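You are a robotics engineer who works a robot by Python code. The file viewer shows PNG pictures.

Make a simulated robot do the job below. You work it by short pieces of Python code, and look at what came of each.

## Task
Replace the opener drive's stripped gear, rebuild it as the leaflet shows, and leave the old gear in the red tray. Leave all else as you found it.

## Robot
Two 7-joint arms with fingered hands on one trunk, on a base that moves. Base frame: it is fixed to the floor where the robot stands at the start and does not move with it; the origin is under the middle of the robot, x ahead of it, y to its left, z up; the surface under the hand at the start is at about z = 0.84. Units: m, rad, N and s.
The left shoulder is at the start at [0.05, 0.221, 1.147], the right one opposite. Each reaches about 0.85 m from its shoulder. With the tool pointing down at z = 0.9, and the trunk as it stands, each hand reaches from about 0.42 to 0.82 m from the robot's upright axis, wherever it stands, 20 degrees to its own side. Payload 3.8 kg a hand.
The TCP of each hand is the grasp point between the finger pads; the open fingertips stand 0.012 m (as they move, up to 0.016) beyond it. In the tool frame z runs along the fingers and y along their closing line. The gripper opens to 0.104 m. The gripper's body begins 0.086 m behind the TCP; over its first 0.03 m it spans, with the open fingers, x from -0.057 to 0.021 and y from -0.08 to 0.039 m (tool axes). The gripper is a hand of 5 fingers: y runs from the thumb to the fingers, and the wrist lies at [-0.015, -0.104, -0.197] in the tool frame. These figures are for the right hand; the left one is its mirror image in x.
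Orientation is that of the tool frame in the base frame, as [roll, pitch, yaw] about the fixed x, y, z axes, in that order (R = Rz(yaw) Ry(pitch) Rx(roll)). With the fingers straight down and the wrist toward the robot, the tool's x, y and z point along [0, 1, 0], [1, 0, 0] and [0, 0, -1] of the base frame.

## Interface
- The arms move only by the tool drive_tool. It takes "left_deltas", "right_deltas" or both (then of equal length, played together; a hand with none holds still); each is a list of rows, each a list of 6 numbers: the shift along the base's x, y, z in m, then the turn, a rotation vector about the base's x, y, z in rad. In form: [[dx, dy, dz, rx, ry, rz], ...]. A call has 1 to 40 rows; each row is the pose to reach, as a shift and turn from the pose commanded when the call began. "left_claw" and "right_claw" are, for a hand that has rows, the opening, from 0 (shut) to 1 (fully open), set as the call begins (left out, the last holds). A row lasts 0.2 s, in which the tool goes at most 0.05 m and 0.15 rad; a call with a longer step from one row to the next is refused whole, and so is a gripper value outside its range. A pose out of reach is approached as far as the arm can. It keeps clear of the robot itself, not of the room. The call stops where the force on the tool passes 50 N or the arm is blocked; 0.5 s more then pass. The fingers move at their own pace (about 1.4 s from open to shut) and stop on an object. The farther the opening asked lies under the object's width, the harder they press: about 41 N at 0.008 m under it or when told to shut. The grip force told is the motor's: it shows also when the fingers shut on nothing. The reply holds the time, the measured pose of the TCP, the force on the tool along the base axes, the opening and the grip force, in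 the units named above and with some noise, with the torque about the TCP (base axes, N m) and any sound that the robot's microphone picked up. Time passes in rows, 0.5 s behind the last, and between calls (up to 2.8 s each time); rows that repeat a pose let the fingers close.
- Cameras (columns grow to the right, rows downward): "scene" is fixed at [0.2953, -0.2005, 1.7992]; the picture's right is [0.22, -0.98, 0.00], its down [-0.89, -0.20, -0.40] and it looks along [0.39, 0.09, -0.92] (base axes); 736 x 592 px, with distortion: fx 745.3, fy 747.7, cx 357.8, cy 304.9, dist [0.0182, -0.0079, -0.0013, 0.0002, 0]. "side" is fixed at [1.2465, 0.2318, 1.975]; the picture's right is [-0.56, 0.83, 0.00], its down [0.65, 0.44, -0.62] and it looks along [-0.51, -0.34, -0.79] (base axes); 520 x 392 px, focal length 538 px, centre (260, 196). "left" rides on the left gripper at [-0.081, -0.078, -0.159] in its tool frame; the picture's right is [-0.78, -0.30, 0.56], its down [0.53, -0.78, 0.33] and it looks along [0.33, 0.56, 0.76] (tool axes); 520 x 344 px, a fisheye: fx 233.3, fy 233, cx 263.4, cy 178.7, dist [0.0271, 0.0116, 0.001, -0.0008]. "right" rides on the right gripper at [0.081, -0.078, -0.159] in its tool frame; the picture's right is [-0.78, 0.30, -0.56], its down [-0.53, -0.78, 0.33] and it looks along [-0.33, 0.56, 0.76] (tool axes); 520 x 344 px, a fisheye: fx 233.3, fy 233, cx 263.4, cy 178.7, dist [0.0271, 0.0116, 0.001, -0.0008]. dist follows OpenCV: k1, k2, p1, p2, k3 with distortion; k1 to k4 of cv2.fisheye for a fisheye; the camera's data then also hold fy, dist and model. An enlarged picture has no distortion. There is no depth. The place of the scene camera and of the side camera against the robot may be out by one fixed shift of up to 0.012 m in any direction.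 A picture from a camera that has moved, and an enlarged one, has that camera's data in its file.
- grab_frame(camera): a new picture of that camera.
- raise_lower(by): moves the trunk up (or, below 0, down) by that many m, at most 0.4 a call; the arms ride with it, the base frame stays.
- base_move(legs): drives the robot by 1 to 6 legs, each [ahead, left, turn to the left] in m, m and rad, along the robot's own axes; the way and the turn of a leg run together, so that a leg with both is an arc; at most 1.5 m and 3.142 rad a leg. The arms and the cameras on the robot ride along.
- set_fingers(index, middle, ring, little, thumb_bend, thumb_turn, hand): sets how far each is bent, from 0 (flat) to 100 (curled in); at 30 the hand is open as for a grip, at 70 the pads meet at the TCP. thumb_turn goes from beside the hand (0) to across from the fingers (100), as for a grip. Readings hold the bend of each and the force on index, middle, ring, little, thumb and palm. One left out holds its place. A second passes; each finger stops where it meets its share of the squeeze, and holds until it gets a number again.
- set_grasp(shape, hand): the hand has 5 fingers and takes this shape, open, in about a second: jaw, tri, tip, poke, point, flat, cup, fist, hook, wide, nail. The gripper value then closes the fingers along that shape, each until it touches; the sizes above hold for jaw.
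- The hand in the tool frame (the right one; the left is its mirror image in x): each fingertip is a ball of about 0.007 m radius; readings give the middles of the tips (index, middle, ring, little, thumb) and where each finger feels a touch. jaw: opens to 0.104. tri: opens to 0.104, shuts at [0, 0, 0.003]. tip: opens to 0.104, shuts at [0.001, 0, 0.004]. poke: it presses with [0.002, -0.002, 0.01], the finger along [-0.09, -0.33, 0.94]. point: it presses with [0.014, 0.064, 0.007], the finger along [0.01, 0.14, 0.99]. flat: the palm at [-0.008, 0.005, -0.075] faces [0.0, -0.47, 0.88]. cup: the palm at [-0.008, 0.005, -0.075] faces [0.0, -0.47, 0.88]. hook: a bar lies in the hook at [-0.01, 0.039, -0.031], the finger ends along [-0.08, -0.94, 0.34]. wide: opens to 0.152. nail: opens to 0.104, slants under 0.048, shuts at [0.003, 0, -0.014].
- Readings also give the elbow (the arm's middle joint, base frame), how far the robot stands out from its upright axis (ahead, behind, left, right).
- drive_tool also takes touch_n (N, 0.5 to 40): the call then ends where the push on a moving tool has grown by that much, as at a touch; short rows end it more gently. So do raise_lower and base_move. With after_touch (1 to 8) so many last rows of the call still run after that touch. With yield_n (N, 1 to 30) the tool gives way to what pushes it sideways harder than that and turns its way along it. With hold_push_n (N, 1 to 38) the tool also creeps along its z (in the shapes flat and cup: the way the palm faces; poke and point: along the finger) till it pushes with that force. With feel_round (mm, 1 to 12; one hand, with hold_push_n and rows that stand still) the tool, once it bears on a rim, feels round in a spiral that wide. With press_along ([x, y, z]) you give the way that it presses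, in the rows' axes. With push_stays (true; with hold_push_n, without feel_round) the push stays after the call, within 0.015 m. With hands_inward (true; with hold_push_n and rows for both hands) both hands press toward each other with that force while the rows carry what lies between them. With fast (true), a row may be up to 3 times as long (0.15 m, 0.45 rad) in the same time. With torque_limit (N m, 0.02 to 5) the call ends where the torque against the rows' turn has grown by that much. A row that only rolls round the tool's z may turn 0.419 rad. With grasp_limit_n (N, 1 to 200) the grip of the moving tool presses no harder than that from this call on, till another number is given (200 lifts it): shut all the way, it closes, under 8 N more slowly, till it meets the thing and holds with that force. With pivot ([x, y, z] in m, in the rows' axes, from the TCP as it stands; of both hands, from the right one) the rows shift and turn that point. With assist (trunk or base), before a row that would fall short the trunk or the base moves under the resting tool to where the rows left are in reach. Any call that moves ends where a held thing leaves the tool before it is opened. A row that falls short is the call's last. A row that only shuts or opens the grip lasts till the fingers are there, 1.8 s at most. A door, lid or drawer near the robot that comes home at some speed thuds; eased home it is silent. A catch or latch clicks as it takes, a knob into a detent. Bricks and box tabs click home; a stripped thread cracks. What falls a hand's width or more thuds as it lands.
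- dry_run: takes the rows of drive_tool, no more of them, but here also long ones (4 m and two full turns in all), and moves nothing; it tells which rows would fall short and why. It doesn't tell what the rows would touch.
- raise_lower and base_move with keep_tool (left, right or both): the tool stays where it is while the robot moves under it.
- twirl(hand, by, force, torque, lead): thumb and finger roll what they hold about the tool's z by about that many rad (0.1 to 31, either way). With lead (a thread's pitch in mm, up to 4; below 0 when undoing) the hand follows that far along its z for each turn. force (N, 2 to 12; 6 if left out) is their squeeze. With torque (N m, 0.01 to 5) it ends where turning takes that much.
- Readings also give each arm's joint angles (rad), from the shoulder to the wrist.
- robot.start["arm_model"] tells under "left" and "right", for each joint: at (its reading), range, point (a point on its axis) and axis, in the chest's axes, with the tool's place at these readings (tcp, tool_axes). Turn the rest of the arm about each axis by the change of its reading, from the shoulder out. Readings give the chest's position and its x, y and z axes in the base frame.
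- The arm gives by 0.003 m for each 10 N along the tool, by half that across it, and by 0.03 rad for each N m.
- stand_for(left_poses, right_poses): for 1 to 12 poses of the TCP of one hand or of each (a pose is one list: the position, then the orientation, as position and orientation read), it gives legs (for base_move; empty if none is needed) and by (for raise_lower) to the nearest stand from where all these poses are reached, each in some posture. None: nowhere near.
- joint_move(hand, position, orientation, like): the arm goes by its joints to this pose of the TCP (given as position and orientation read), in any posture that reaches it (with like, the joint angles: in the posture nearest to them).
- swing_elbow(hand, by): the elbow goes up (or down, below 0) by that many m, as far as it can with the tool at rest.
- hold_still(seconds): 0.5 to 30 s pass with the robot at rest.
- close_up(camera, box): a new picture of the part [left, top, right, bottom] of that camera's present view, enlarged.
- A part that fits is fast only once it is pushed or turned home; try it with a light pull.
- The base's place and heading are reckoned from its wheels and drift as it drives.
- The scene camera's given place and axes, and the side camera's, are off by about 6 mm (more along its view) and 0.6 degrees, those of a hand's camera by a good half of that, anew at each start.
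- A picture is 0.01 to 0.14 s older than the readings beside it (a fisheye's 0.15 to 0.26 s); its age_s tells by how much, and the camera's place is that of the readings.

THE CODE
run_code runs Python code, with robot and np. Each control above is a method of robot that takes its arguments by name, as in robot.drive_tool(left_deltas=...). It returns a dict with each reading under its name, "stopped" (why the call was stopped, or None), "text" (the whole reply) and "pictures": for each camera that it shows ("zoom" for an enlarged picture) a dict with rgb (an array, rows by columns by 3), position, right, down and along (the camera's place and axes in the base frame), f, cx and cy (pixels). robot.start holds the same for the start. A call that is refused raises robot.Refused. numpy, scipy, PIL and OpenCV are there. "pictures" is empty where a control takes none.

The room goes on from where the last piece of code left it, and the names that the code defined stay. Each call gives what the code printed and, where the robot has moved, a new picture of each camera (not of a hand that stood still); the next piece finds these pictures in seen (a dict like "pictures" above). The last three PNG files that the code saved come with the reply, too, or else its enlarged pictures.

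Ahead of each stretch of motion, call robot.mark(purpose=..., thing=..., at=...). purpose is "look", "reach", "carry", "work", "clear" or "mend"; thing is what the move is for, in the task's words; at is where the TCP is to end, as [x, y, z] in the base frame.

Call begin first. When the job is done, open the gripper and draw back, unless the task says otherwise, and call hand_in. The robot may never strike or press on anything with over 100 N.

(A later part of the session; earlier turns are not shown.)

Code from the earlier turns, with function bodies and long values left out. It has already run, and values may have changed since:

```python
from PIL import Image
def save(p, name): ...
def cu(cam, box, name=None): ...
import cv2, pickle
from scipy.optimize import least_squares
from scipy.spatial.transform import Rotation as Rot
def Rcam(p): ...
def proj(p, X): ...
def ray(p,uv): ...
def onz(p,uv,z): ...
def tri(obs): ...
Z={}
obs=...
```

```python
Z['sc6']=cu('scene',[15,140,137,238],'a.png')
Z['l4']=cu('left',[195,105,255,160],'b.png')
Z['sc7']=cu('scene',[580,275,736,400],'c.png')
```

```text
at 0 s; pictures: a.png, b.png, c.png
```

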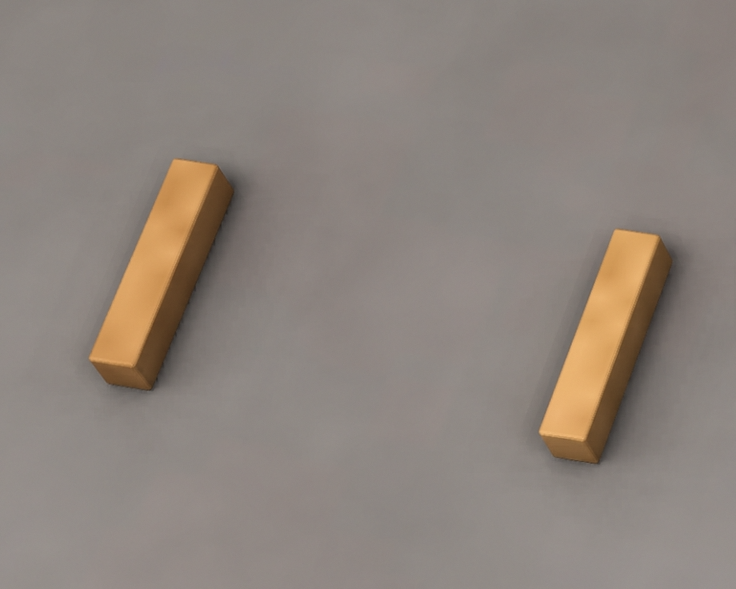

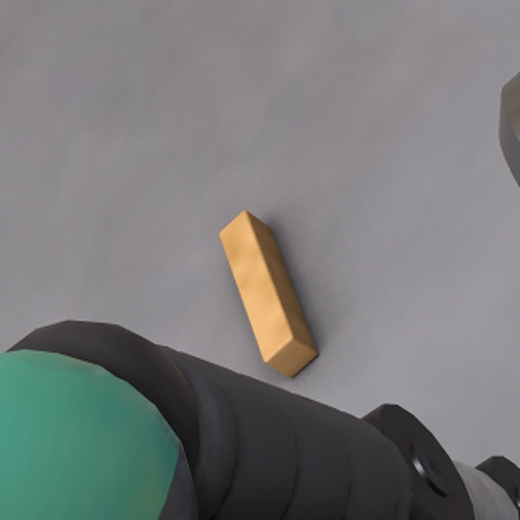

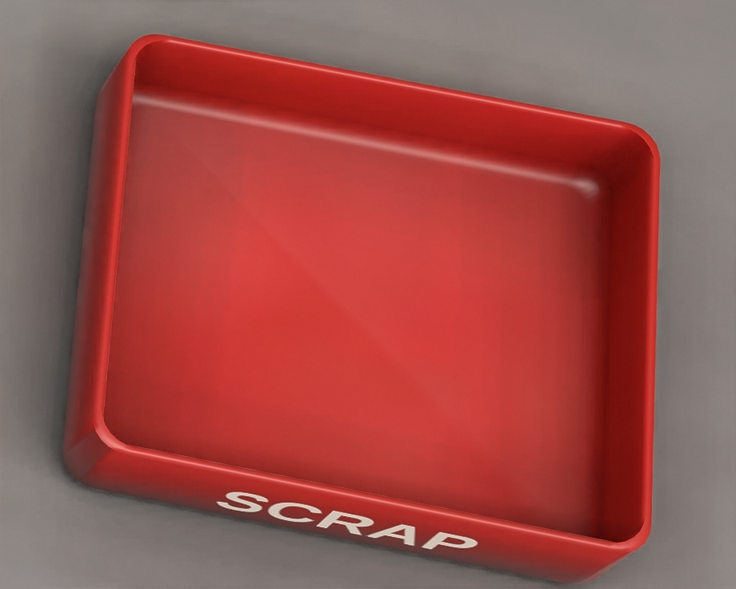

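```python
obs.update({
'FL':[('sc3',(232,306)),('r4',(249,307)),('l2',(245,298))],
'FR':[('sc4',(345,414)),('r3',(235,298)),('l3',(198,335))],
'FLa':[('sc3',(163,343)),('r4',(195,304)),('l2',(221,367))],
'FLb':[('sc3',(285,363)),('r4',(271,340)),('l2',(323,303))],
'FRa':[('sc4',(274,453)),('r3',(165,308)),('l3',(180,378))],
'FRb':[('sc4',(401,473)),('r3',(265,356)),('l3',(259,327))],
'BNL':[('sc3',(90,194)),('r4',(166,212)),('l2',(74,296)),('sd3',(208,90))],
'BNR':[('sc4',(494,353)),('r3',(383,287)),('l3',(273,215))],
'BFR':[('sc2',(716,94)),('r1',(507,406)),('r2',(84,216)),('sd2',(333,190)),('sc5',(12,364))],
'G':[('sc5',(367,254)),('r2',(285,263)),('sd2',(133,188))],
'S2a':[('sc6',(615,230)),('l4',(219,234)),('sd3',(452,245))],
'S2b':[('sc6',(659,235)),('l4',(245,210)),('sd3',(435,238))],
'S2c':[('sc6',(586,440)),('l4',(294,338)),('sd3',(461,174))],
'S2d':[('sc6',(540,433)),('l4',(265,362)),('sd3',(477,180))],
})
def camof(k):
    return {'sc':'scene','sd':'side'}.get(k[:2], 'right' if k[0]=='r' else 'left')
CAMS=['scene','side','right','left']
def corr(p,c):
    q=dict(p); R=Rcam(p)
    q['position']=np.asarray(p['position'],float)+R.T@c[:3]
    R2=Rot.from_rotvec(c[3:6]).as_matrix().T@R
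    q['right'],q['down'],q['along']=R2
    return q
def bundle(obs,extra=None,verbose=True,C0=None):
    names=list(obs)
    X0=[tri([(Z[a],uv) for a,uv in obs[n]])[0] for n in names]
    def unpack(v): return {c:v[6*i:6*i+6] for i,c in enumerate(CAMS)}, {n:v[24+3*i:27+3*i] for i,n in enumerate(names)}
    def res(v):
        C,P=unpack(v); r=[]
        Q={}
        for n in names:
            for a,uv in obs[n]:
                if a not in Q: Q[a]=corr(Z[a],C[camof(a)])
                r+=list((proj(Q[a],P[n])[0]-uv)/1.0)
        for c in CAMS:
            s=(0.008,0.008) if c in('scene','side') else (0.0025,0.005)
            r+=list(C[c][:3]/s[0])+list(C[c][3:]/s[1])
        # level things
        for g in (['PFL','PNL','PFR','PNR'],['NL','NR'],['FL','FR'],['BNL','BNR','BFR'],['FLa','FLb','FRa','FRb'],['S2a','S2b','S2c','S2d']):
            z=np.array([P[n][2] for n in g]); r+=list((z-z.mean())/0.0002)
        if extra: r+=list(extra(C,P))
        return np.array(r)
    s=least_squares(res,np.r_[np.zeros(24),np.ravel(X0)],loss='soft_l1',f_scale=1.5,x_scale=0.001)
    C,P=unpack(s.x)
    cov=np.linalg.inv(s.jac.T@s.jac); sd=np.sqrt(np.diag(cov))
    if verbose:
        for c in CAMS: print(c,C[c])
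        for i,n in enumerate(names):
            print(n,P[n],'sd',sd[24+3*i:27+3*i],[ (a,np.round(proj(corr(Z[a],C[camof(a)]),P[n])[0]-uv,1).tolist()) for a,uv in obs[n]])
    return C,P
C,P=bundle(obs)
```

```text
scene [ 0.0137  0.0022  0.0458  0.0106 -0.0311 -0.0067]
side [-0.3109  0.9062  0.4979  0.9028  0.3177  0.0153]
right [-0.007  -0.0017 -0.0013  0.0069 -0.0197  0.0054]
left [ 0.0001 -0.0017 -0.013   0.0024 -0.0159 -0.006 ]
NL [0.6122 0.0338 0.9966] sd [0.0064 0.0029 0.0058] [('sc1', [0.2, -0.6]), ('sd1', [17.1, -108.6]), ('r1', [-0.6, 0.9]), ('l1', [2.5, -0.5])]
NR [ 0.6192 -0.1195  0.9969] sd [0.0066 0.0043 0.0058] [('sc2', [-1.1, -0.0]), ('sd1', [-7.3, 11.9]), ('r1', [1.1, -0.9]), ('l1', [0.9, 0.5])]
ID [ 0.6183 -0.069   0.9837] sd [0.0066 0.0035 0.0061] [('sc1', [0.0, 0.7]), ('sc2', [0.3, -0.3]), ('sd1', [-0.8, -8.9]), ('r1', [0.2, 0.1]), ('l1', [-2.4, 3.9])]
CAP [ 0.6166 -0.0252  1.0176] sd [0.0065 0.003  0.0054] [('sc1', [0.2, 0.1]), ('sd1', [7.2, -78.2]), ('r1', [3.6, 1.5]), ('l1', [-0.7, 1.7])]
PFL [0.6321 0.0522 0.9821] sd [0.0069 0.0031 0.0061] [('sc1', [0.7, -0.2]), ('sd1', [41.1, -145.6]), ('l1', [1.7, 1.0])]
PNL [0.5906 0.0496 0.9821] sd [0.006  0.003  0.0061] [('sc1', [0.2, -0.4]), ('sd1', [2.8, -66.6]), ('r1', [-0.2, 2.4]), ('l1', [0.3, -0.1])]
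PFR [ 0.6404 -0.135   0.9822] sd [0.0071 0.0046 0.0061] [('sc2', [-0.3, 1.1]), ('sd1', [-0.2, 2.0]), ('r1', [1.1, -1.9]), ('r2', [0.7, -0.7])]
PNR [ 0.5994 -0.1372  0.9824] sd [0.0062 0.0046 0.0061] [('sc2', [-3.3, -0.8]), ('sd1', [-28.4, 75.0]), ('r1', [1.6, 2.5]), ('l1', [1.1, 0.4])]
BFR [ 0.7147 -0.1496  0.8925] sd [0.009 0.005 0.008] [('sc2', [0.5, 0.5]), ('r1', [2.9, -4.9]), ('r2', [0.8, -0.7]), ('sd2', [14.6, 3.3]), ('sc5', [0.0, 0.4])]
FL [0.5247 0.1344 0.8698] sd [0.0048 0.004  0.0086] [('sc3', [0.2, 0.0]), ('r4', [-0.0, -0.3]), ('l2', [-0.0, 0.2])]
FR [ 0.5383 -0.1311  0.8698] sd [0.0051 0.0045 0.0085] [('sc4', [0.4, 0.3]), ('r3', [-0.4, -0.0]), ('l3', [-0.5, -0.6])]
FLa [0.5148 0.147  0.8662] sd [0.0046 0.0043 0.0086] [('sc3', [0.4, -0.5]), ('r4', [0.7, 0.3]), ('l2', [-0.2, 1.9])]
FLb [0.5165 0.1207 0.8661] sd [0.0047 0.0038 0.0086] [('sc3', [-0.0, 0.2]), ('r4', [-1.2, 0.8]), ('l2', [-0.2, -1.1])]
FRa [ 0.5283 -0.1188  0.8661] sd [0.0049 0.0043 0.0086] [('sc4', [0.8, -0.7]), ('r3', [-2.3, -0.3]), ('l3', [1.0, -0.1])]
FRb [ 0.5302 -0.1447  0.8661] sd [0.0049 0.0047 0.0086] [('sc4', [0.7, -0.0]), ('r3', [-1.1, 0.2]), ('l3', [-0.4, -0.5])]
BNL [0.5351 0.1626 0.8925] sd [0.005  0.0045 0.0081] [('sc3', [-0.6, 0.1]), ('r4', [-0.2, 0.5]), ('l2', [0.0, -0.6]), ('sd3', [-0.8, 24.7])]
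BNR [ 0.5514 -0.1587  0.8923] sd [0.0053 0.005  0.008 ] [('sc4', [0.1, 0.5]), ('r3', [-0.7, -1.2]), ('l3', [0.3, -1.7])]
G [ 0.7598 -0.2177  0.8878] sd [0.01   0.0064 0.008 ] [('sc5', [-0.5, -0.2]), ('r2', [-0.1, 0.6]), ('sd2', [-0.6, -0.3])]
S2a [0.8047 0.2811 0.8828] sd [0.0112 0.0073 0.0087] [('sc6', [0.7, -0.4]), ('l4', [1.0, 0.9]), ('sd3', [2.8, -3.1])]
S2b [0.8057 0.2707 0.8828] sd [0.0113 0.007  0.0087] [('sc6', [-0.3, -0.6]), ('l4', [-0.2, 0.8]), ('sd3', [-5.2, 0.1])]
S2c [0.7493 0.2669 0.8828] sd [0.0099 0.0069 0.0087] [('sc6', [-1.0, 0.7]), ('l4', [-1.1, -1.6]), ('sd3', [-47.4, 43.3])]
S2d [0.7487 0.2778 0.8829] sd [0.0099 0.0071 0.0087] [('sc6', [-0.6, 0.3]), ('l4', [-0.8, -0.6]), ('sd3', [-38.5, 41.1])]
at 0 s; pictures: none, as the robot has not moved
```

```python
for k,o in obs.items():
    X,e=tri([(Z[a],uv) for a,uv in o])
    print(k,X,[(a,ee) for (a,_),ee in zip(o,e)])
for a in ['sd1','sd2','sd3','sc6','l4']: print(a,{x:Z[a][x] for x in ['f','cx','cy','position']})
print(onz(Z['sd3'],(455,210),0.85), onz(Z['sc6'],(600,335),0.85), onz(Z['sc6'],(155,262),0.85), onz(Z['l4'],(257,285),0.85))
```

```text
NL [0.6221 0.0325 0.9793] [('sc1', 7.4), ('sd1', 1.3), ('r1', 7.3), ('l1', 3.0)]
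NR [ 0.6308 -0.1302  0.978 ] [('sc2', 9.0), ('sd1', 2.2), ('r1', 7.4), ('l1', 4.2)]
ID [ 0.626  -0.0772  0.9663] [('sc1', 5.9), ('sc2', 6.1), ('sd1', 3.0), ('r1', 9.0), ('l1', 4.4)]
CAP [ 0.625  -0.0296  1.0032] [('sc1', 6.4), ('sd1', 1.8), ('r1', 6.6), ('l1', 3.8)]
PFL [0.6409 0.0519 0.9614] [('sc1', 4.1), ('sd1', 2.4), ('l1', 3.4)]
PNL [0.599  0.0487 0.9646] [('sc1', 7.6), ('sd1', 1.3), ('r1', 7.5), ('l1', 2.1)]
PFR [ 0.6533 -0.1481  0.9669] [('sc2', 10.5), ('sd1', 3.9), ('r1', 3.9), ('r2', 5.0)]
PNR [ 0.6099 -0.1489  0.9632] [('sc2', 10.1), ('sd1', 2.1), ('r1', 8.3), ('l1', 4.4)]
BFR [ 0.7302 -0.167   0.8689] [('sc2', 8.0), ('r1', 4.7), ('r2', 8.8), ('sd2', 5.2), ('sc5', 8.1)]
FL [0.5295 0.1354 0.8471] [('sc3', 8.4), ('r4', 7.0), ('l2', 2.7)]
FR [ 0.5446 -0.1442  0.8413] [('sc4', 10.9), ('r3', 8.5), ('l3', 3.8)]
FLa [0.5191 0.1484 0.844 ] [('sc3', 8.7), ('r4', 6.9), ('l2', 2.9)]
FLb [0.5213 0.1217 0.8423] [('sc3', 8.9), ('r4', 7.5), ('l2', 2.7)]
FRa [ 0.5343 -0.1311  0.837 ] [('sc4', 11.3), ('r3', 8.5), ('l3', 4.1)]
FRb [ 0.536  -0.1589  0.8369] [('sc4', 11.3), ('r3', 8.7), ('l3', 3.8)]
BNL [0.5413 0.1659 0.8694] [('sc3', 8.3), ('r4', 6.7), ('l2', 1.8), ('sd3', 0.5)]
BNR [ 0.5585 -0.1736  0.865 ] [('sc4', 10.8), ('r3', 8.6), ('l3', 4.0)]
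G [ 0.779  -0.2405  0.8659] [('sc5', 9.9), ('r2', 8.3), ('sd2', 3.2)]
S2a [0.6902 0.2485 0.9971] [('sc6', 62.3), ('l4', 47.2), ('sd3', 82.0)]
S2b [0.6905 0.2399 0.997 ] [('sc6', 63.2), ('l4', 46.5), ('sd3', 81.7)]
S2c [0.6462 0.238  0.9964] [('sc6', 59.1), ('l4', 44.7), ('sd3', 81.1)]
S2d [0.6459 0.2465 0.9967] [('sc6', 58.1), ('l4', 45.5), ('sd3', 81.2)]
sd1 {'f': 2916.9, 'cx': -10.8, 'cy': -64.0, 'position': array([1.2465, 0.2318, 1.975 ])}
sd2 {'f': 2916.9, 'cx': 433.3, 'cy': -210.2, 'position': array([1.2465, 0.2318, 1.975 ])}
sd3 {'f': 2000.2, 'cx': -334.3, 'cy': -218.1, 'position': array([1.2465, 0.2318, 1.975 ])}
sc6 {'f': 4497.2, 'cx': 2062.8, 'cy': 988.2, 'position': array([ 0.2953, -0.2005,  1.7992])}
l4 {'f': 1891.2, 'cx': 588.1, 'cy': 653.4, 'position': array([0.3781, 0.0799, 1.1825])}
[0.5217 0.3255 0.85  ] [0.7942 0.2817 0.85  ] [0.7898 0.3968 0.85  ] [0.7999 0.2825 0.85  ]
at 0 s; pictures: none, as the robot has not moved
```

```python
for k in ['S2a','S2b','S2c','S2d']: obs[k]=[o for o in obs[k] if o[0]!='sd3']
C,P=bundle(obs)
p=cu('side',[400,250,520,392],'a.png')
p=cu('left',[100,120,330,340],'b.png')
```

```text
scene [ 0.0066 -0.0073  0.0088  0.0071 -0.0058 -0.0074]
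side [-0.0016  0.005  -0.0038 -0.0001  0.0005  0.0076]
right [-0.003   0.0019  0.0004 -0.004  -0.0015  0.0032]
left [-0.0011 -0.0015 -0.0023 -0.0017 -0.0006 -0.0025]
NL [0.6292 0.034  0.9759] sd [0.0025 0.0023 0.0029] [('sc1', [0.3, -0.2]), ('sd1', [-0.2, 0.0]), ('r1', [-1.1, 0.1]), ('l1', [0.2, -0.2])]
NR [ 0.637  -0.1298  0.976 ] sd [0.0025 0.0024 0.0029] [('sc2', [0.3, -0.3]), ('sd1', [0.8, -0.5]), ('r1', [0.4, 0.2]), ('l1', [-0.0, 0.6])]
ID [ 0.6348 -0.0762  0.9645] sd [0.0025 0.0023 0.003 ] [('sc1', [0.1, 1.0]), ('sc2', [0.4, 0.0]), ('sd1', [0.3, 0.5]), ('r1', [0.3, -1.0]), ('l1', [-1.9, -0.6])]
CAP [ 0.6324 -0.0287  1.0008] sd [0.0025 0.0022 0.0028] [('sc1', [-0.8, 2.8]), ('sd1', [-0.8, 1.6]), ('r1', [2.4, -0.6]), ('l1', [-1.6, -2.1])]
PFL [0.6505 0.0531 0.9606] sd [0.0026 0.0023 0.003 ] [('sc1', [0.4, -0.0]), ('sd1', [0.3, -0.2]), ('l1', [-0.7, 0.4])]
PNL [0.6061 0.0506 0.9606] sd [0.0024 0.0023 0.003 ] [('sc1', [0.5, -0.2]), ('sd1', [0.2, 0.0]), ('r1', [-0.5, 1.4]), ('l1', [-1.6, 0.4])]
PFR [ 0.66   -0.1469  0.9605] sd [0.0026 0.0024 0.003 ] [('sc2', [0.4, -0.4]), ('sd1', [-0.3, -1.4]), ('r1', [0.3, -1.5]), ('r2', [-1.1, 0.3])]
PNR [ 0.6157 -0.1492  0.9606] sd [0.0025 0.0024 0.003 ] [('sc2', [-1.1, -1.1]), ('sd1', [-0.5, -0.4]), ('r1', [1.2, 3.4]), ('l1', [1.2, 0.7])]
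BFR [ 0.7399 -0.1654  0.8637] sd [0.0031 0.0026 0.0035] [('sc2', [0.2, 0.2]), ('r1', [2.3, -4.3]), ('r2', [-0.5, 0.8]), ('sd2', [-0.0, 0.4]), ('sc5', [-0.2, 0.0])]
FL [0.5364 0.1387 0.8398] sd [0.0024 0.0025 0.0037] [('sc3', [-0.5, 0.2]), ('r4', [0.2, -0.7]), ('l2', [0.3, -0.4])]
FR [ 0.5499 -0.1443  0.8398] sd [0.0024 0.0024 0.0036] [('sc4', [-0.2, 0.2]), ('r3', [0.6, 0.2]), ('l3', [-0.4, 0.3])]
FLa [0.5259 0.152  0.836 ] sd [0.0024 0.0025 0.0037] [('sc3', [-0.2, -0.6]), ('r4', [0.7, -0.2]), ('l2', [0.5, 1.0])]
FLb [0.5276 0.1242 0.8359] sd [0.0024 0.0024 0.0037] [('sc3', [-0.7, 0.1]), ('r4', [-0.8, 0.5]), ('l2', [0.3, -1.7])]
FRa [ 0.5392 -0.1311  0.836 ] sd [0.0023 0.0023 0.0037] [('sc4', [0.4, -0.9]), ('r3', [-0.6, -0.2]), ('l3', [1.3, 0.7])]
FRb [ 0.5411 -0.1589  0.836 ] sd [0.0024 0.0024 0.0037] [('sc4', [0.2, -0.2]), ('r3', [0.0, 0.2]), ('l3', [-0.0, 0.5])]
BNL [0.5477 0.1689 0.8636] sd [0.0024 0.0026 0.0035] [('sc3', [-0.3, 0.2]), ('r4', [0.0, 0.1]), ('l2', [-0.0, -0.4]), ('sd3', [-0.1, 0.0])]
BNR [ 0.564  -0.1737  0.8636] sd [0.0024 0.0025 0.0035] [('sc4', [0.4, 0.2]), ('r3', [-0.4, -0.7]), ('l3', [0.2, -0.0])]
G [ 0.7867 -0.2394  0.8624] sd [0.0033 0.0029 0.0036] [('sc5', [-0.1, -0.1]), ('r2', [0.3, 0.3]), ('sd2', [0.2, 0.1])]
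S2a [0.8399 0.2956 0.8449] sd [0.0038 0.0034 0.0041] [('sc6', [0.3, -0.3]), ('l4', [0.2, 0.6])]
S2b [0.8409 0.2843 0.8449] sd [0.0038 0.0034 0.0041] [('sc6', [0.3, 0.1]), ('l4', [-0.4, 0.3])]
S2c [0.7806 0.2808 0.8448] sd [0.0035 0.0033 0.0041] [('sc6', [-0.2, 0.5]), ('l4', [-0.4, -0.7])]
S2d [0.78   0.2925 0.8449] sd [0.0035 0.0033 0.0041] [('sc6', [0.0, -0.0]), ('l4', [0.0, 0.1])]
at 0 s; pictures: a.png, b.png
```

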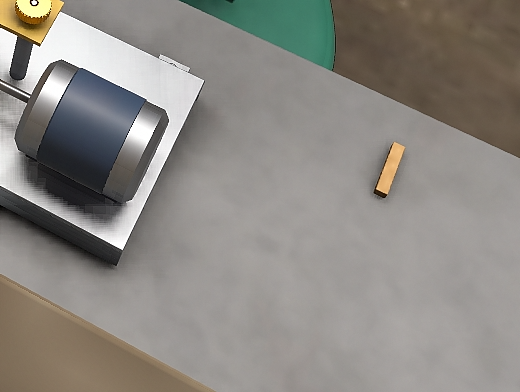

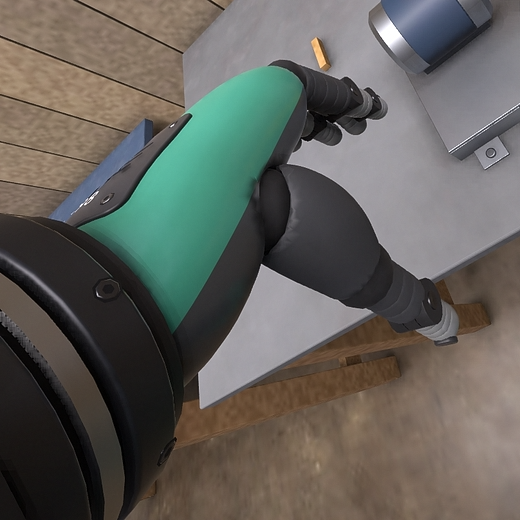

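```python
def cc(p,cam): return corr(p,C[cam])
Z['r5']=cu('right',[120,42,180,118],'a.png')
Z['l5']=cu('left',[335,18,405,102],'b.png')
Z['sd4']=cu('side',[275,215,362,280],'c.png')
```

```text
at 0 s; pictures: a.png, b.png, c.png
```

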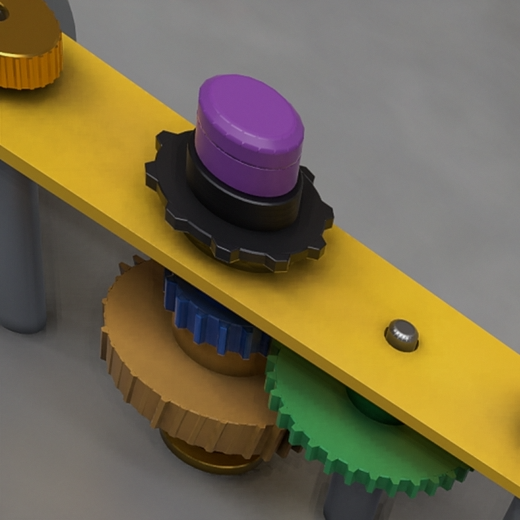

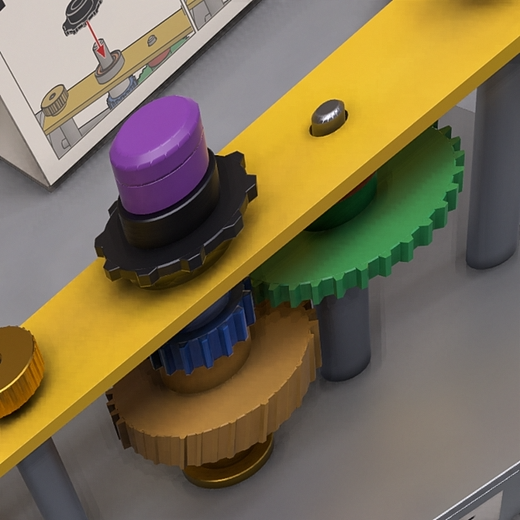

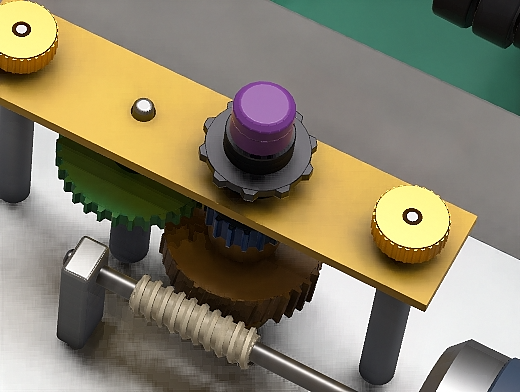

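```python
def circ(c,r,z,n=120):
    t=np.linspace(0,2*np.pi,n); return np.c_[c[0]+r*np.cos(t),c[1]+r*np.sin(t),np.full(n,z)]
def overlay(p,items,name,scale=2,crop=None,pts=None):
    im=np.ascontiguousarray(np.asarray(p['rgb']).astype(np.uint8))
    im=cv2.resize(im,None,fx=scale,fy=scale,interpolation=cv2.INTER_CUBIC)
    cols=[(255,0,0),(0,255,0),(0,255,255),(255,0,255),(255,255,255),(0,0,255)]
    for i,X in enumerate(items):
        uv=(proj(p,X)+0.5)*scale-0.5
        cv2.polylines(im,[np.round(uv*16).astype(np.int32)],False,cols[i%6],1,cv2.LINE_AA,4)
    if pts is not None:
        for X in pts:
            uv=(proj(p,X)[0]+0.5)*scale-0.5
            cv2.drawMarker(im,tuple(int(round(a)) for a in uv),(255,0,0),cv2.MARKER_CROSS,12,1)
    if crop: im=im[int(crop[1]*scale):int(crop[3]*scale),int(crop[0]*scale):int(crop[2]*scale)]
    Image.fromarray(im).save(name)
def fitcirc(data,c=None,z=None,r=None,x0=(0.63,-0.03,0.95,0.02)):
    # data: list of (pic,[uv...]); points lie on a level circle
    def un(v): return (c if c is not None else v[:2]),(z if z is not None else v[2]),(r if r is not None else v[3])
    def res(v):
        cc_,zz,rr=un(v)
        return np.r_[[np.linalg.norm(onz(p,uv,zz)[:2]-np.asarray(cc_)[:2])-rr for p,L in data for uv in L],1e-6*(v-np.array(x0))]
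    s=least_squares(res,np.array(x0,float),x_scale=0.001)
    cc_,zz,rr=un(s.x)
    return np.round(cc_,4),round(float(zz),4),round(float(rr),4),np.round(s.fun[:-4]*1000,2)
M=np.array([0.6322,-0.0287]); I=np.array([0.6346,-0.0763]); NL=P['NL'][:2]; NR=P['NR'][:2]
it=[circ(M,0.012,0.9985),circ(M,0.012,0.984),circ(M,0.0135,0.984),circ(M,0.0135,0.975),circ(M,0.0225,0.975),circ(M,0.015,0.9606),
    circ(M,0.017,0.932),circ(M,0.017,0.942),circ(M,0.034,0.92),circ(M,0.034,0.903),circ(M,0.016,0.867),circ(I,0.034,0.938)]
overlay(cc(Z['r5'],'right'),it,'a.png');overlay(cc(Z['l5'],'left'),it,'b.png');overlay(cc(Z['sc1'],'scene'),it+[circ(NL,0.014,0.977),circ(NL,0.014,0.966)],'c.png',scale=1.6)
```

```text
at 0 s; pictures: a.png, b.png, c.png
```

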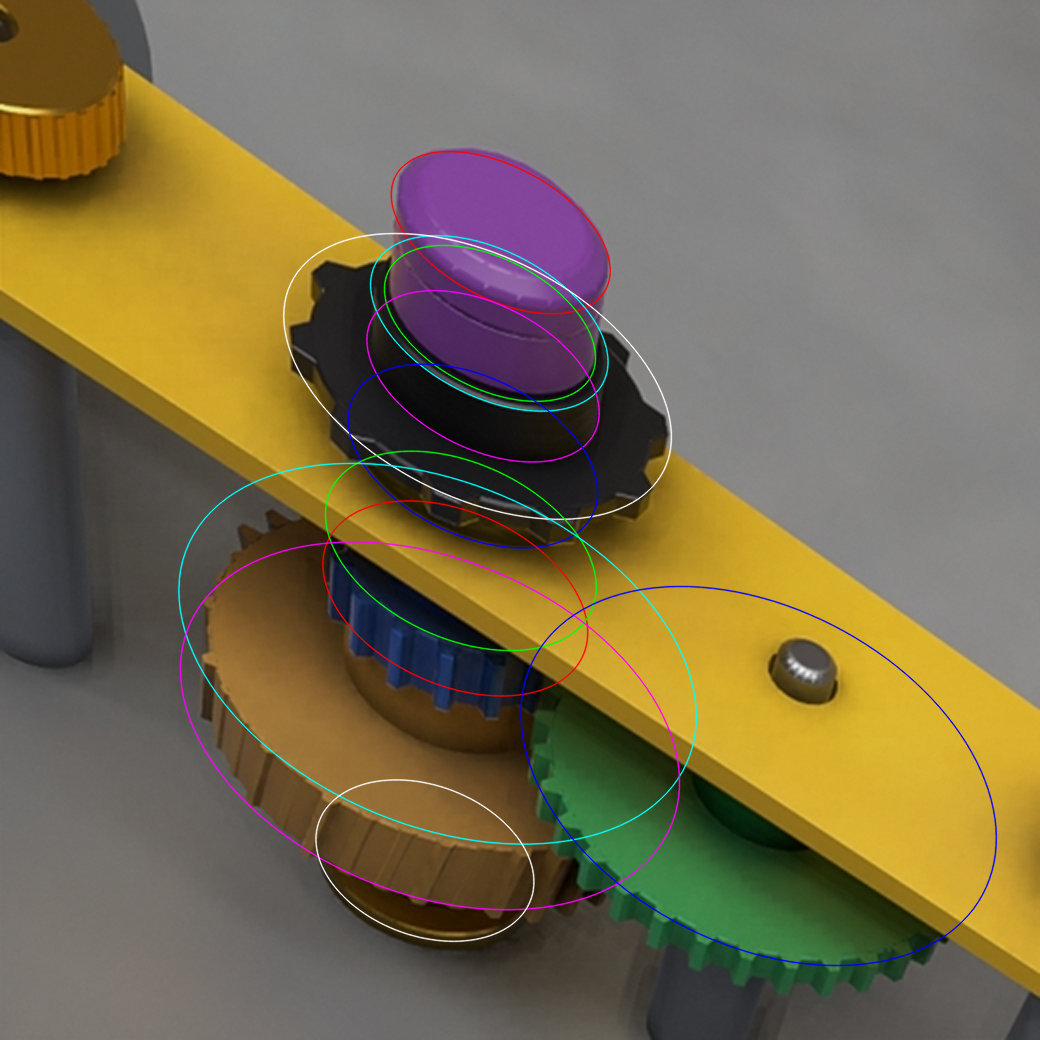

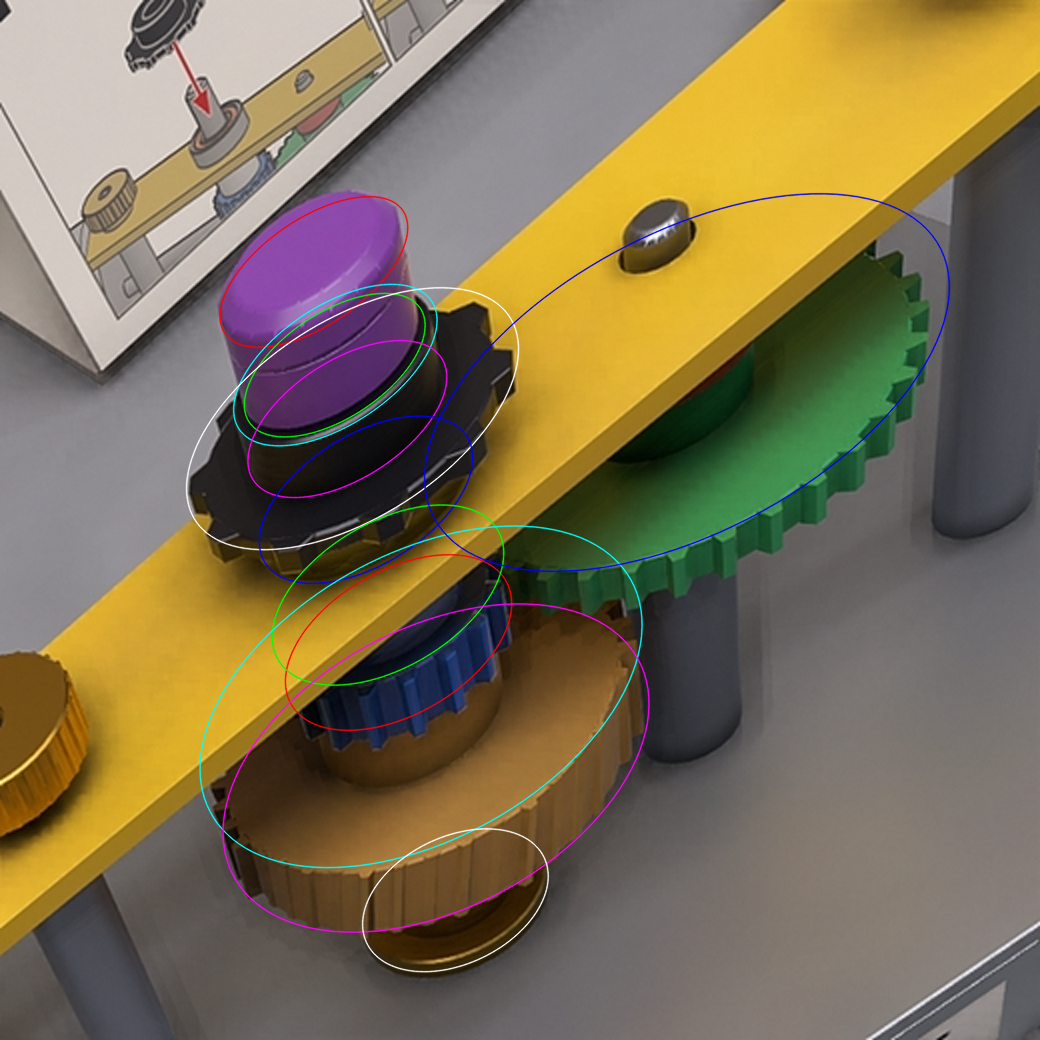

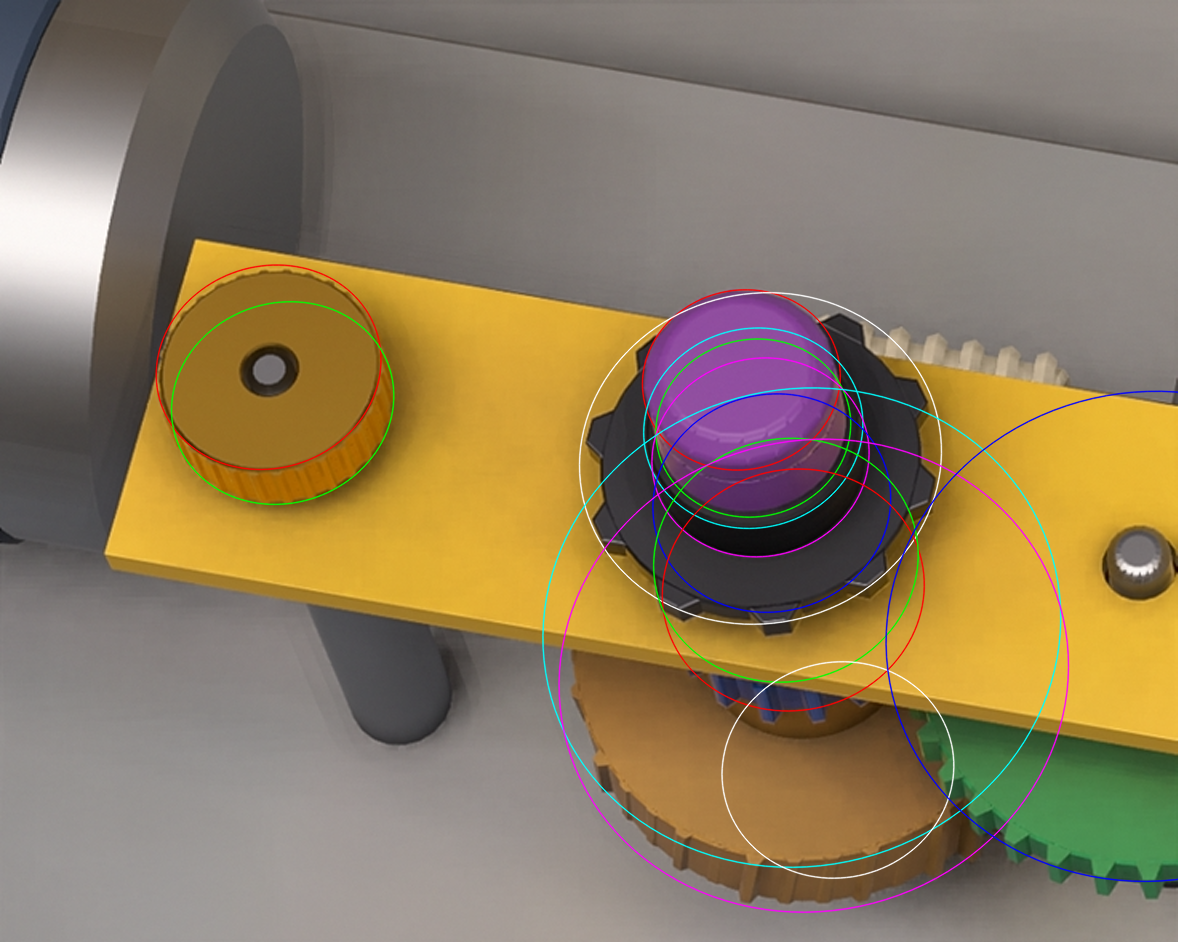

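```python
r=robot.grab_frame(camera='right'); print(r['text']); print(r.keys())
S=cc(robot.start['pictures']['scene'],'scene')
for n,uv in dict(edge1=(130,455),edge2=(400,505),edge3=(700,556),trayFL=(606,285),trayNL=(596,370),trayNR=(716,398),trayFR=(721,305),leafL=(363,210),leafR=(653,254)).items():
    print(n,onz(S,uv,0.835), onz(S,uv,0.87))
print(proj(cc(robot.start['pictures']['side'],'side'),[[0.52,0.44,0.845],[0.52,0.21,0.845]]))
print(onz(cc(Z['sd3'],'side'),(455,210),0.845),onz(cc(Z['sc6'],'scene'),(155,262),0.845))
p0=np.array(robot.start['right_position'])
for tgt in [(0.632,-0.029,1.0),(0.632,-0.029,0.925),(0.56,-0.24,0.845),(0.56,-0.38,0.845),(0.70,-0.38,0.845),(0.787,-0.239,0.86),(0.68,-0.52,0.88)]:
    d=np.array(tgt)-p0
    print(tgt, robot.dry_run(right_deltas=[list(d)+[0,0,0]])['text'])
```

```text
taken
dict_keys(['stopped', 'text', 'taken', 'pictures'])
edge1 [0.4508 0.1341 0.835 ] [0.4455 0.1217 0.87  ]
edge2 [ 0.4689 -0.2187  0.835 ] [ 0.4629 -0.2182  0.87  ]
edge3 [ 0.4938 -0.587   0.835 ] [ 0.487  -0.5731  0.87  ]
trayFL [ 0.8351 -0.4406  0.835 ] [ 0.8158 -0.432   0.87  ]
trayNL [ 0.7043 -0.4399  0.835 ] [ 0.6898 -0.4313  0.87  ]
trayNR [ 0.7013 -0.5984  0.835 ] [ 0.6869 -0.5841  0.87  ]
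trayFR [ 0.8403 -0.5999  0.835 ] [ 0.8209 -0.5854  0.87  ]
leafL [ 0.8769 -0.0759  0.835 ] [ 0.8561 -0.0806  0.87  ]
leafR [ 0.9003 -0.5017  0.835 ] [ 0.8786 -0.4908  0.87  ]
[[522.6618 333.4939]
 [425.2834 282.7151]]
[0.5294 0.3286 0.845 ] [0.8046 0.4042 0.845 ]
(0.632, -0.029, 1.0) right hand would fall short: row 1 (row 1: joint 1, 2 at its end (1 is at the shoulder); short by 0.057 m and 0.0 rad; another posture of the arm reaches the last pose; with assist the robot looks for a place from which the rows are in reach)
right fingertips at the last pose, as now bent (base frame): [[0.688, -0.022, 0.997], [0.689, -0.039, 0.996], [0.689, -0.056, 1.0], [0.687, -0.071, 1.019], [0.571, -0.028, 0.998]]
(0.632, -0.029, 0.925) right hand would fall short: row 1 (row 1: joint 1, 2 at its end (1 is at the shoulder); short by 0.068 m and 0.0 rad; another posture of the arm reaches the last pose; with assist the robot looks for a place from which the rows are in reach)
right fingertips at the last pose, as now bent (base frame): [[0.688, -0.022, 0.922], [0.689, -0.039, 0.921], [0.689, -0.056, 0.925], [0.687, -0.071, 0.944], [0.571, -0.028, 0.923]]
(0.56, -0.24, 0.845) every row is in reach
right fingertips at the last pose, as now bent (base frame): [[0.616, -0.233, 0.842], [0.617, -0.25, 0.841], [0.617, -0.267, 0.845], [0.615, -0.282, 0.864], [0.499, -0.239, 0.843]]
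(0.56, -0.38, 0.845) every row is in reach
right fingertips at the last pose, as now bent (base frame): [[0.616, -0.373, 0.842], [0.617, -0.39, 0.841], [0.617, -0.407, 0.845], [0.615, -0.422, 0.864], [0.499, -0.379, 0.843]]
(0.7, -0.38, 0.845) every row is in reach
right fingertips at the last pose, as now bent (base frame): [[0.756, -0.373, 0.842], [0.757, -0.39, 0.841], [0.757, -0.407, 0.845], [0.755, -0.422, 0.864], [0.639, -0.379, 0.843]]
(0.787, -0.239, 0.86) right hand would fall short: row 1 (row 1: joint 1, 2 at its end (1 is at the shoulder); short by 0.095 m and 0.0 rad; the last pose is in reach with the trunk moved by -0.15 m; with assist the robot looks for a place from which the rows are in reach)
right fingertips at the last pose, as now bent (base frame): [[0.843, -0.232, 0.857], [0.844, -0.249, 0.856], [0.844, -0.266, 0.86], [0.842, -0.281, 0.879], [0.726, -0.238, 0.858]]
(0.68, -0.52, 0.88) right hand would fall short: row 1 (row 1: joint 1, 5 at its end (1 is at the shoulder); short by 0.012 m and 0.0 rad; another posture of the arm reaches the last pose; with assist the robot looks for a place from which the rows are in reach)
right fingertips at the last pose, as now bent (base frame): [[0.736, -0.513, 0.877], [0.737, -0.53, 0.876], [0.737, -0.547, 0.88], [0.735, -0.562, 0.899], [0.619, -0.519, 0.878]]
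at 0 s; pictures: scene, side
```

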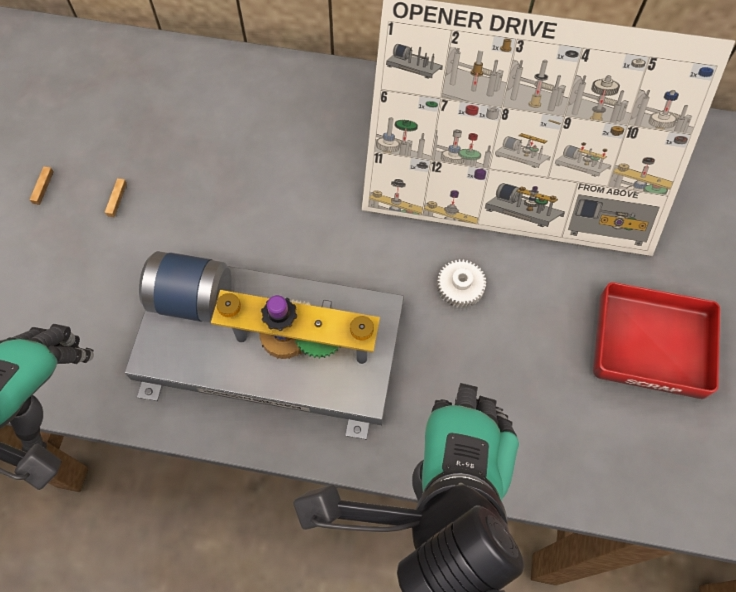

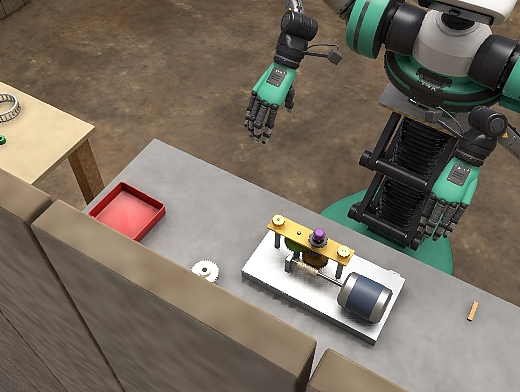

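```python
AM=robot.start['arm_model']
def fk(hand,q,chest=None,allp=False):
    m=AM[hand]; R=np.eye(3); t=np.zeros(3); pts=[]
    for i in range(7):
        a=np.array(m['axis'][i]);a=a/np.linalg.norm(a);p=np.array(m['point'][i])
        pts.append(R@p+t)
        Ri=Rot.from_rotvec(a*(q[i]-m['at'][i])).as_matrix()
        t=t+R@(p-Ri@p); R=R@Ri
    pos=R@np.array(m['tcp'])+t; Rt=R@np.array(m['tool_axes']).T
    cp,cR=chest if chest is not None else CH
    if allp: return cR@pos+cp,cR@Rt,[cR@x+cp for x in pts]
    return cR@pos+cp,cR@Rt
def chest_of(r): return np.array(r['chest position']),np.array(r['chest axes']).T
CH=chest_of(robot.start)
print(fk('right',robot.start['right_joint angles']))
def Rdown(yaw=0.0): return Rot.from_euler('z',yaw).as_matrix()@np.array([[0,1,0],[1,0,0],[0,0,-1.]]).T
def ik(hand,pos,R,q0,chest=None,w=0.01):
    rg=np.array(AM[hand]['range']); mid=rg.mean(1); half=(rg[:,1]-rg[:,0])/2
    def res(q):
        p,Rt=fk(hand,q,chest)
        return np.r_[(p-pos)*10,Rot.from_matrix(Rt@R.T).as_rotvec()*3,w*((q-mid)/half)**3]
    s=least_squares(res,np.clip(q0,rg[:,0]+1e-3,rg[:,1]-1e-3),bounds=(rg[:,0],rg[:,1]))
    q=s.x
    return q,np.linalg.norm(s.fun[:6]),np.min(np.minimum(q-rg[:,0],rg[:,1]-q))
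rng=np.random.default_rng(0)
def iks(hand,pos,R,chest=None,n=14):
    rg=np.array(AM[hand]['range']);out=[]
    for _ in range(n):
        q,e,mg=ik(hand,np.array(pos),R,rng.uniform(rg[:,0],rg[:,1]),chest)
        if e<0.01 and not any(np.abs(q-o[0]).max()<0.3 for o in out): out.append((q,mg))
    return sorted(out,key=lambda o:-o[1])
for yaw in (0,0.35,0.7):
    print('yaw',yaw)
    for q,mg in iks('right',(0.632,-0.029,1.0),Rdown(yaw)): print(q,round(mg,2),fk('right',q,allp=True)[2][3])
o=[np.pi,0,np.pi/2]
T=[(0.632,-0.029,1.04),(0.632,-0.029,0.925),(0.56,-0.24,0.845),(0.56,-0.38,0.845),(0.70,-0.38,0.845),(0.787,-0.239,0.86),(0.74,-0.50,0.87)]
print(robot.stand_for(right_poses=[list(t)+o for t in T],left_poses=[[0.629,0.034,0.975]+o,[0.633,-0.045,0.96]+o,[0.633,-0.045,1.04]+o,[0.56,0.23,0.845]+o])['text'])
```

```text
(array([ 0.4677, -0.2399,  1.0857]), array([[-0.0014,  1.    ,  0.0002],
       [ 1.    ,  0.0013, -0.0005],
       [-0.0005,  0.0002, -1.    ]]))
yaw 0
[ 1.9338  0.3891 -1.731   1.4088 -1.9288  1.2058 -2.0233] 0.79 [ 0.3258 -0.304   1.204 ]
[ 1.7695  0.3966 -1.5048  1.4087  1.0541 -1.3288  1.0577] 0.68 [ 0.3305 -0.3058  1.1649]
yaw 0.35
[ 1.6748  0.4574 -1.3727  1.4088  1.1401 -1.2092  0.6285] 0.8 [ 0.3252 -0.3231  1.1424]
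[ 1.8814  0.4669 -1.6641  1.4089 -1.8118  1.053  -2.4526] 0.55 [ 0.3209 -0.3253  1.1903]
yaw 0.7
[ 1.6114  0.4606 -1.2676  1.3224  1.3307 -1.1569  0.1387] 0.85 [ 0.324  -0.3247  1.1281]
[ 1.7852  0.4871 -1.5323  1.3224 -1.6235  1.0182 -2.9796] 0.02 [ 0.3214 -0.3307  1.1678]
[ 1.1726  0.0882 -0.4516  1.3224 -2.4889  1.5801  3.002 ] 0.0 [ 0.3146 -0.2331  1.0197]
legs: [[0.15, -0.075, 0.0]]
by: 0.0
at 0 s; pictures: scene, side
```

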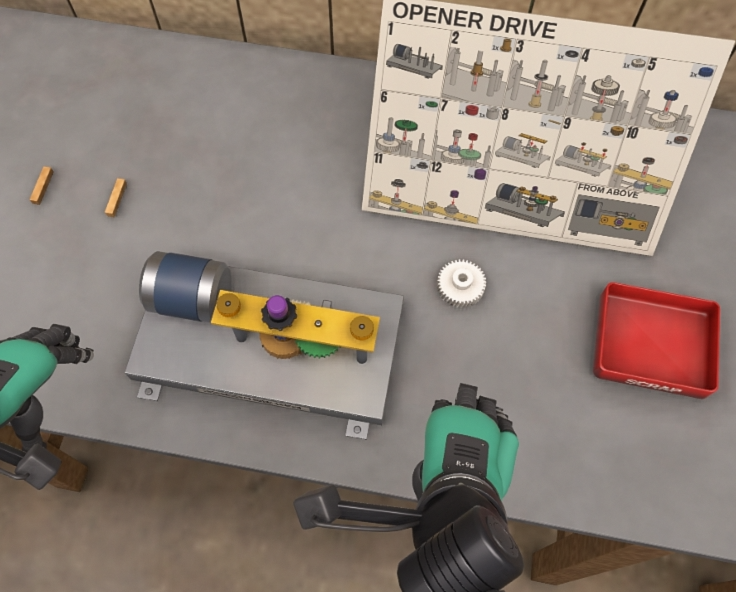

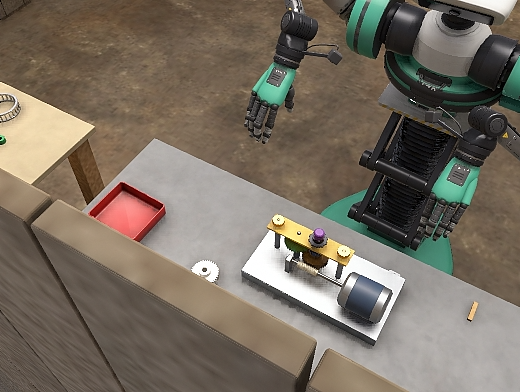

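```python
qR=np.array([1.67,0.46,-1.37,1.41,1.14,-1.2,0.63]); qL=np.array(robot.start['left_joint angles'])
TR=[((0.632,-0.029,1.04),0.05),((0.632,-0.029,0.925),0.05),((0.637,-0.13,0.975),0.05),((0.58,-0.24,0.845),0.05),((0.58,-0.38,0.845),0.05),((0.70,-0.38,0.845),0.05),((0.787,-0.239,0.86),0.05),((0.75,-0.50,0.87),-0.3)]
TL=[((0.629,0.034,0.975),0.05),((0.633,-0.048,0.96),0.05),((0.633,-0.048,1.03),0.05),((0.63,0.25,0.845),0.05),((0.63,0.28,1.03),0.05)]
for dx in (0.08,0.11,0.14):
  for dy in (0,-0.05):
    ch=(CH[0]+[dx,dy,0],CH[1])
    a=[ik('right',np.array(t),Rdown(y),qR,ch) for t,y in TR]; b=[ik('left',np.array(t),Rdown(y),qL,ch) for t,y in TL]
    print(dx,dy,[round(x[2],2) if x[1]<0.01 else 'X' for x in a],[round(x[2],2) if x[1]<0.01 else 'X' for x in b])
    if dx==0.11 and dy==0:
        for x in a+b: print('   ',x[0])
```

```text
0.08 0 [np.float64(0.61), np.float64(0.66), np.float64(0.61), np.float64(0.42), np.float64(0.59), np.float64(1.08), np.float64(0.99), np.float64(0.86)] [np.float64(0.6), np.float64(0.6), np.float64(0.57), np.float64(0.61), np.float64(0.61)]
0.08 -0.05 [np.float64(0.61), np.float64(0.65), np.float64(0.66), np.float64(0.42), np.float64(0.51), np.float64(1.02), np.float64(0.92), np.float64(1.01)] [np.float64(0.62), np.float64(0.61), np.float64(0.58), np.float64(0.65), np.float64(0.66)]
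0.11 0 [np.float64(0.59), np.float64(0.6), np.float64(0.49), np.float64(0.31), np.float64(0.48), np.float64(0.95), np.float64(0.97), np.float64(1.04)] [np.float64(0.58), np.float64(0.58), np.float64(0.56), np.float64(0.49), np.float64(0.49)]
    [ 1.9758  0.5825 -1.5954  1.8737  1.202  -1.4168  1.2777]
    [ 1.6545  0.5949 -1.5804  1.9132  0.8855 -1.3721  1.341 ]
    [ 1.6911  0.9034 -1.4721  2.0221  1.0227 -1.3438  1.1126]
    [ 0.883   1.2755 -1.0233  2.2002  0.72   -1.0826  0.9749]
    [ 0.4464  1.6058 -0.6396  2.0302  1.0605 -0.6904  0.6419]
    [ 0.9663  1.145  -0.9104  1.5586  1.082  -0.9122  0.3446]
    [ 1.2592  0.707  -1.1133  1.2852  0.8995 -1.036   0.5189]
    [ 1.1703  1.0201 -0.9444  1.113   1.0393 -0.9707  0.3704]
    [ 1.8566  0.5738 -1.6489  1.9174  1.0444 -1.4278  1.4473]
    [ 1.8514  0.2976 -1.6845  1.7183  1.0438 -1.4302  1.5352]
    [ 2.0214  0.2918 -1.6692  1.6854  1.221  -1.4502  1.4765]
    [ 1.0328  1.1525 -1.1183  2.0196  0.7281 -1.1273  0.998 ]
    [ 1.6747  1.2623 -1.2881  2.0266  1.2011 -1.35    0.8227]
0.11 -0.05 [np.float64(0.59), np.float64(0.62), np.float64(0.54), np.float64(0.3), np.float64(0.4), np.float64(0.87), np.float64(0.94), np.float64(1.0)] [np.float64(0.52), np.float64(0.58), np.float64(0.56), np.float64(0.53), np.float64(0.54)]
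0.14 0 [np.float64(0.53), np.float64(0.49), np.float64(0.37), np.float64(0.21), np.float64(0.38), np.float64(0.82), np.float64(0.95), np.float64(1.04)] [np.float64(0.49), np.float64(0.56), np.float64(0.54), np.float64(0.38), np.float64(0.37)]
0.14 -0.05 [np.float64(0.57), np.float64(0.59), np.float64(0.43), np.float64(0.2), np.float64(0.3), np.float64(0.74), np.float64(0.91), np.float64(1.0)] [np.float64(0.4), np.float64(0.56), np.float64(0.54), np.float64(0.41), np.float64(0.42)]
at 0 s; pictures: none, as the robot has not moved
```

```python
for dx in (0.0,0.04):
    ch=(CH[0]+[dx,0,0],CH[1])
    a=[ik('right',np.array(t),Rdown(y),qR,ch) for t,y in TR+[((0.73,-0.48,0.87),-0.4),((0.73,-0.48,0.87),0.05),((0.787,-0.239,0.86),-0.2)]]; b=[ik('left',np.array(t),Rdown(y),qL,ch) for t,y in TL]
    print(dx)
    for x in a+b: print('   ',x[0],round(x[1],3),round(x[2],2))
```

```text
0.0
    [ 1.846   0.3961 -1.4963  1.3829  1.1431 -1.3382  0.972 ] 0.0 0.67
    [ 1.5627  0.4095 -1.4363  1.4247  0.8832 -1.2596  1.0243] 0.0 0.75
    [ 1.6333  0.6629 -1.3918  1.5298  1.0278 -1.2542  0.8537] 0.0 0.75
    [ 1.1105  0.9918 -1.122   1.7639  0.8182 -1.0636  0.7648] 0.0 0.75
    [ 0.9376  1.1787 -0.8983  1.604   1.0804 -0.9051  0.3664] 0.0 0.91
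    [ 1.2152  0.7079 -0.8901  0.8974  1.068  -0.9433  0.0072] 0.0 0.86
    [ 1.5399  0.1579 -1.3081  0.1915  1.321  -0.7768 -0.0264] 0.153 0.16
    [ 1.5231  0.5035 -1.1425  0.1912  1.2244 -0.7779 -0.0316] 0.284 0.16
    [ 1.5158  0.4674 -1.0181  0.1929  1.0043 -0.8348  0.1322] 0.044 0.16
    [ 1.5283  0.5412 -1.2027  0.1914  1.587  -0.8545 -0.5399] 0.191 0.16
    [ 1.545   0.1192 -1.3569  0.1916  1.1245 -0.8069  0.3716] 0.129 0.16
    [ 1.7256  0.4033 -1.5163  1.4344  0.9969 -1.3349  1.1342] 0.0 0.67
    [ 1.7032  0.1428 -1.5255  1.2096  0.9572 -1.3348  1.1768] 0.0 0.54
    [ 1.8618  0.128  -1.5447  1.1705  1.112  -1.3771  1.1288] 0.0 0.53
    [ 1.1877  0.8544 -1.1451  1.5372  0.8035 -1.0773  0.7694] 0.0 0.93
    [ 1.7015  0.9509 -1.3288  1.5441  1.1733 -1.282   0.6522] 0.0 0.73
0.04
    [ 1.8909  0.4782 -1.5398  1.5805  1.1643 -1.3673  1.0908] 0.0 0.64
    [ 1.591   0.4915 -1.4911  1.6202  0.8848 -1.3021  1.1453] 0.0 0.71
    [ 1.6537  0.7601 -1.4272  1.7236  1.027  -1.2857  0.9564] 0.0 0.72
    [ 1.0476  1.0976 -1.1048  1.9328  0.7864 -1.076   0.8464] 0.0 0.58
    [ 0.7956  1.3127 -0.8227  1.7727  1.0734 -0.8657  0.4491] 0.0 0.74
    [ 1.1279  0.8897 -0.9341  1.1878  1.0856 -0.942   0.1611] 0.0 1.07
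    [ 1.3728  0.3995 -1.0421  0.7207  0.9383 -0.9475  0.2281] 0.0 0.69
    [ 1.4043  0.5836 -0.7455  0.3863  0.8789 -0.9119 -0.0024] 0.0 0.35
    [ 1.2953  0.7856 -0.9574  0.8302  0.9013 -0.9916  0.4211] 0.0 0.8
    [ 1.2987  0.7037 -0.72    0.5969  1.1444 -0.9959 -0.3665] 0.0 0.56
    [ 1.3869  0.383  -1.1073  0.755   0.7751 -1.0158  0.6004] 0.0 0.72
    [ 1.7701  0.48   -1.57    1.6276  1.0147 -1.3701  1.254 ] 0.0 0.64
    [ 1.7508  0.2195 -1.5893  1.4201  0.9883 -1.3764  1.3142] 0.0 0.62
    [ 1.9169  0.2073 -1.6003  1.3849  1.1532 -1.4084  1.2653] 0.0 0.6
    [ 1.1435  0.9695 -1.1511  1.7273  0.7803 -1.0992  0.8624] 0.0 0.79
    [ 1.7015  1.0692 -1.3309  1.734   1.1812 -1.307   0.7258] 0.0 0.7
at 0 s; pictures: none, as the robot has not moved
```

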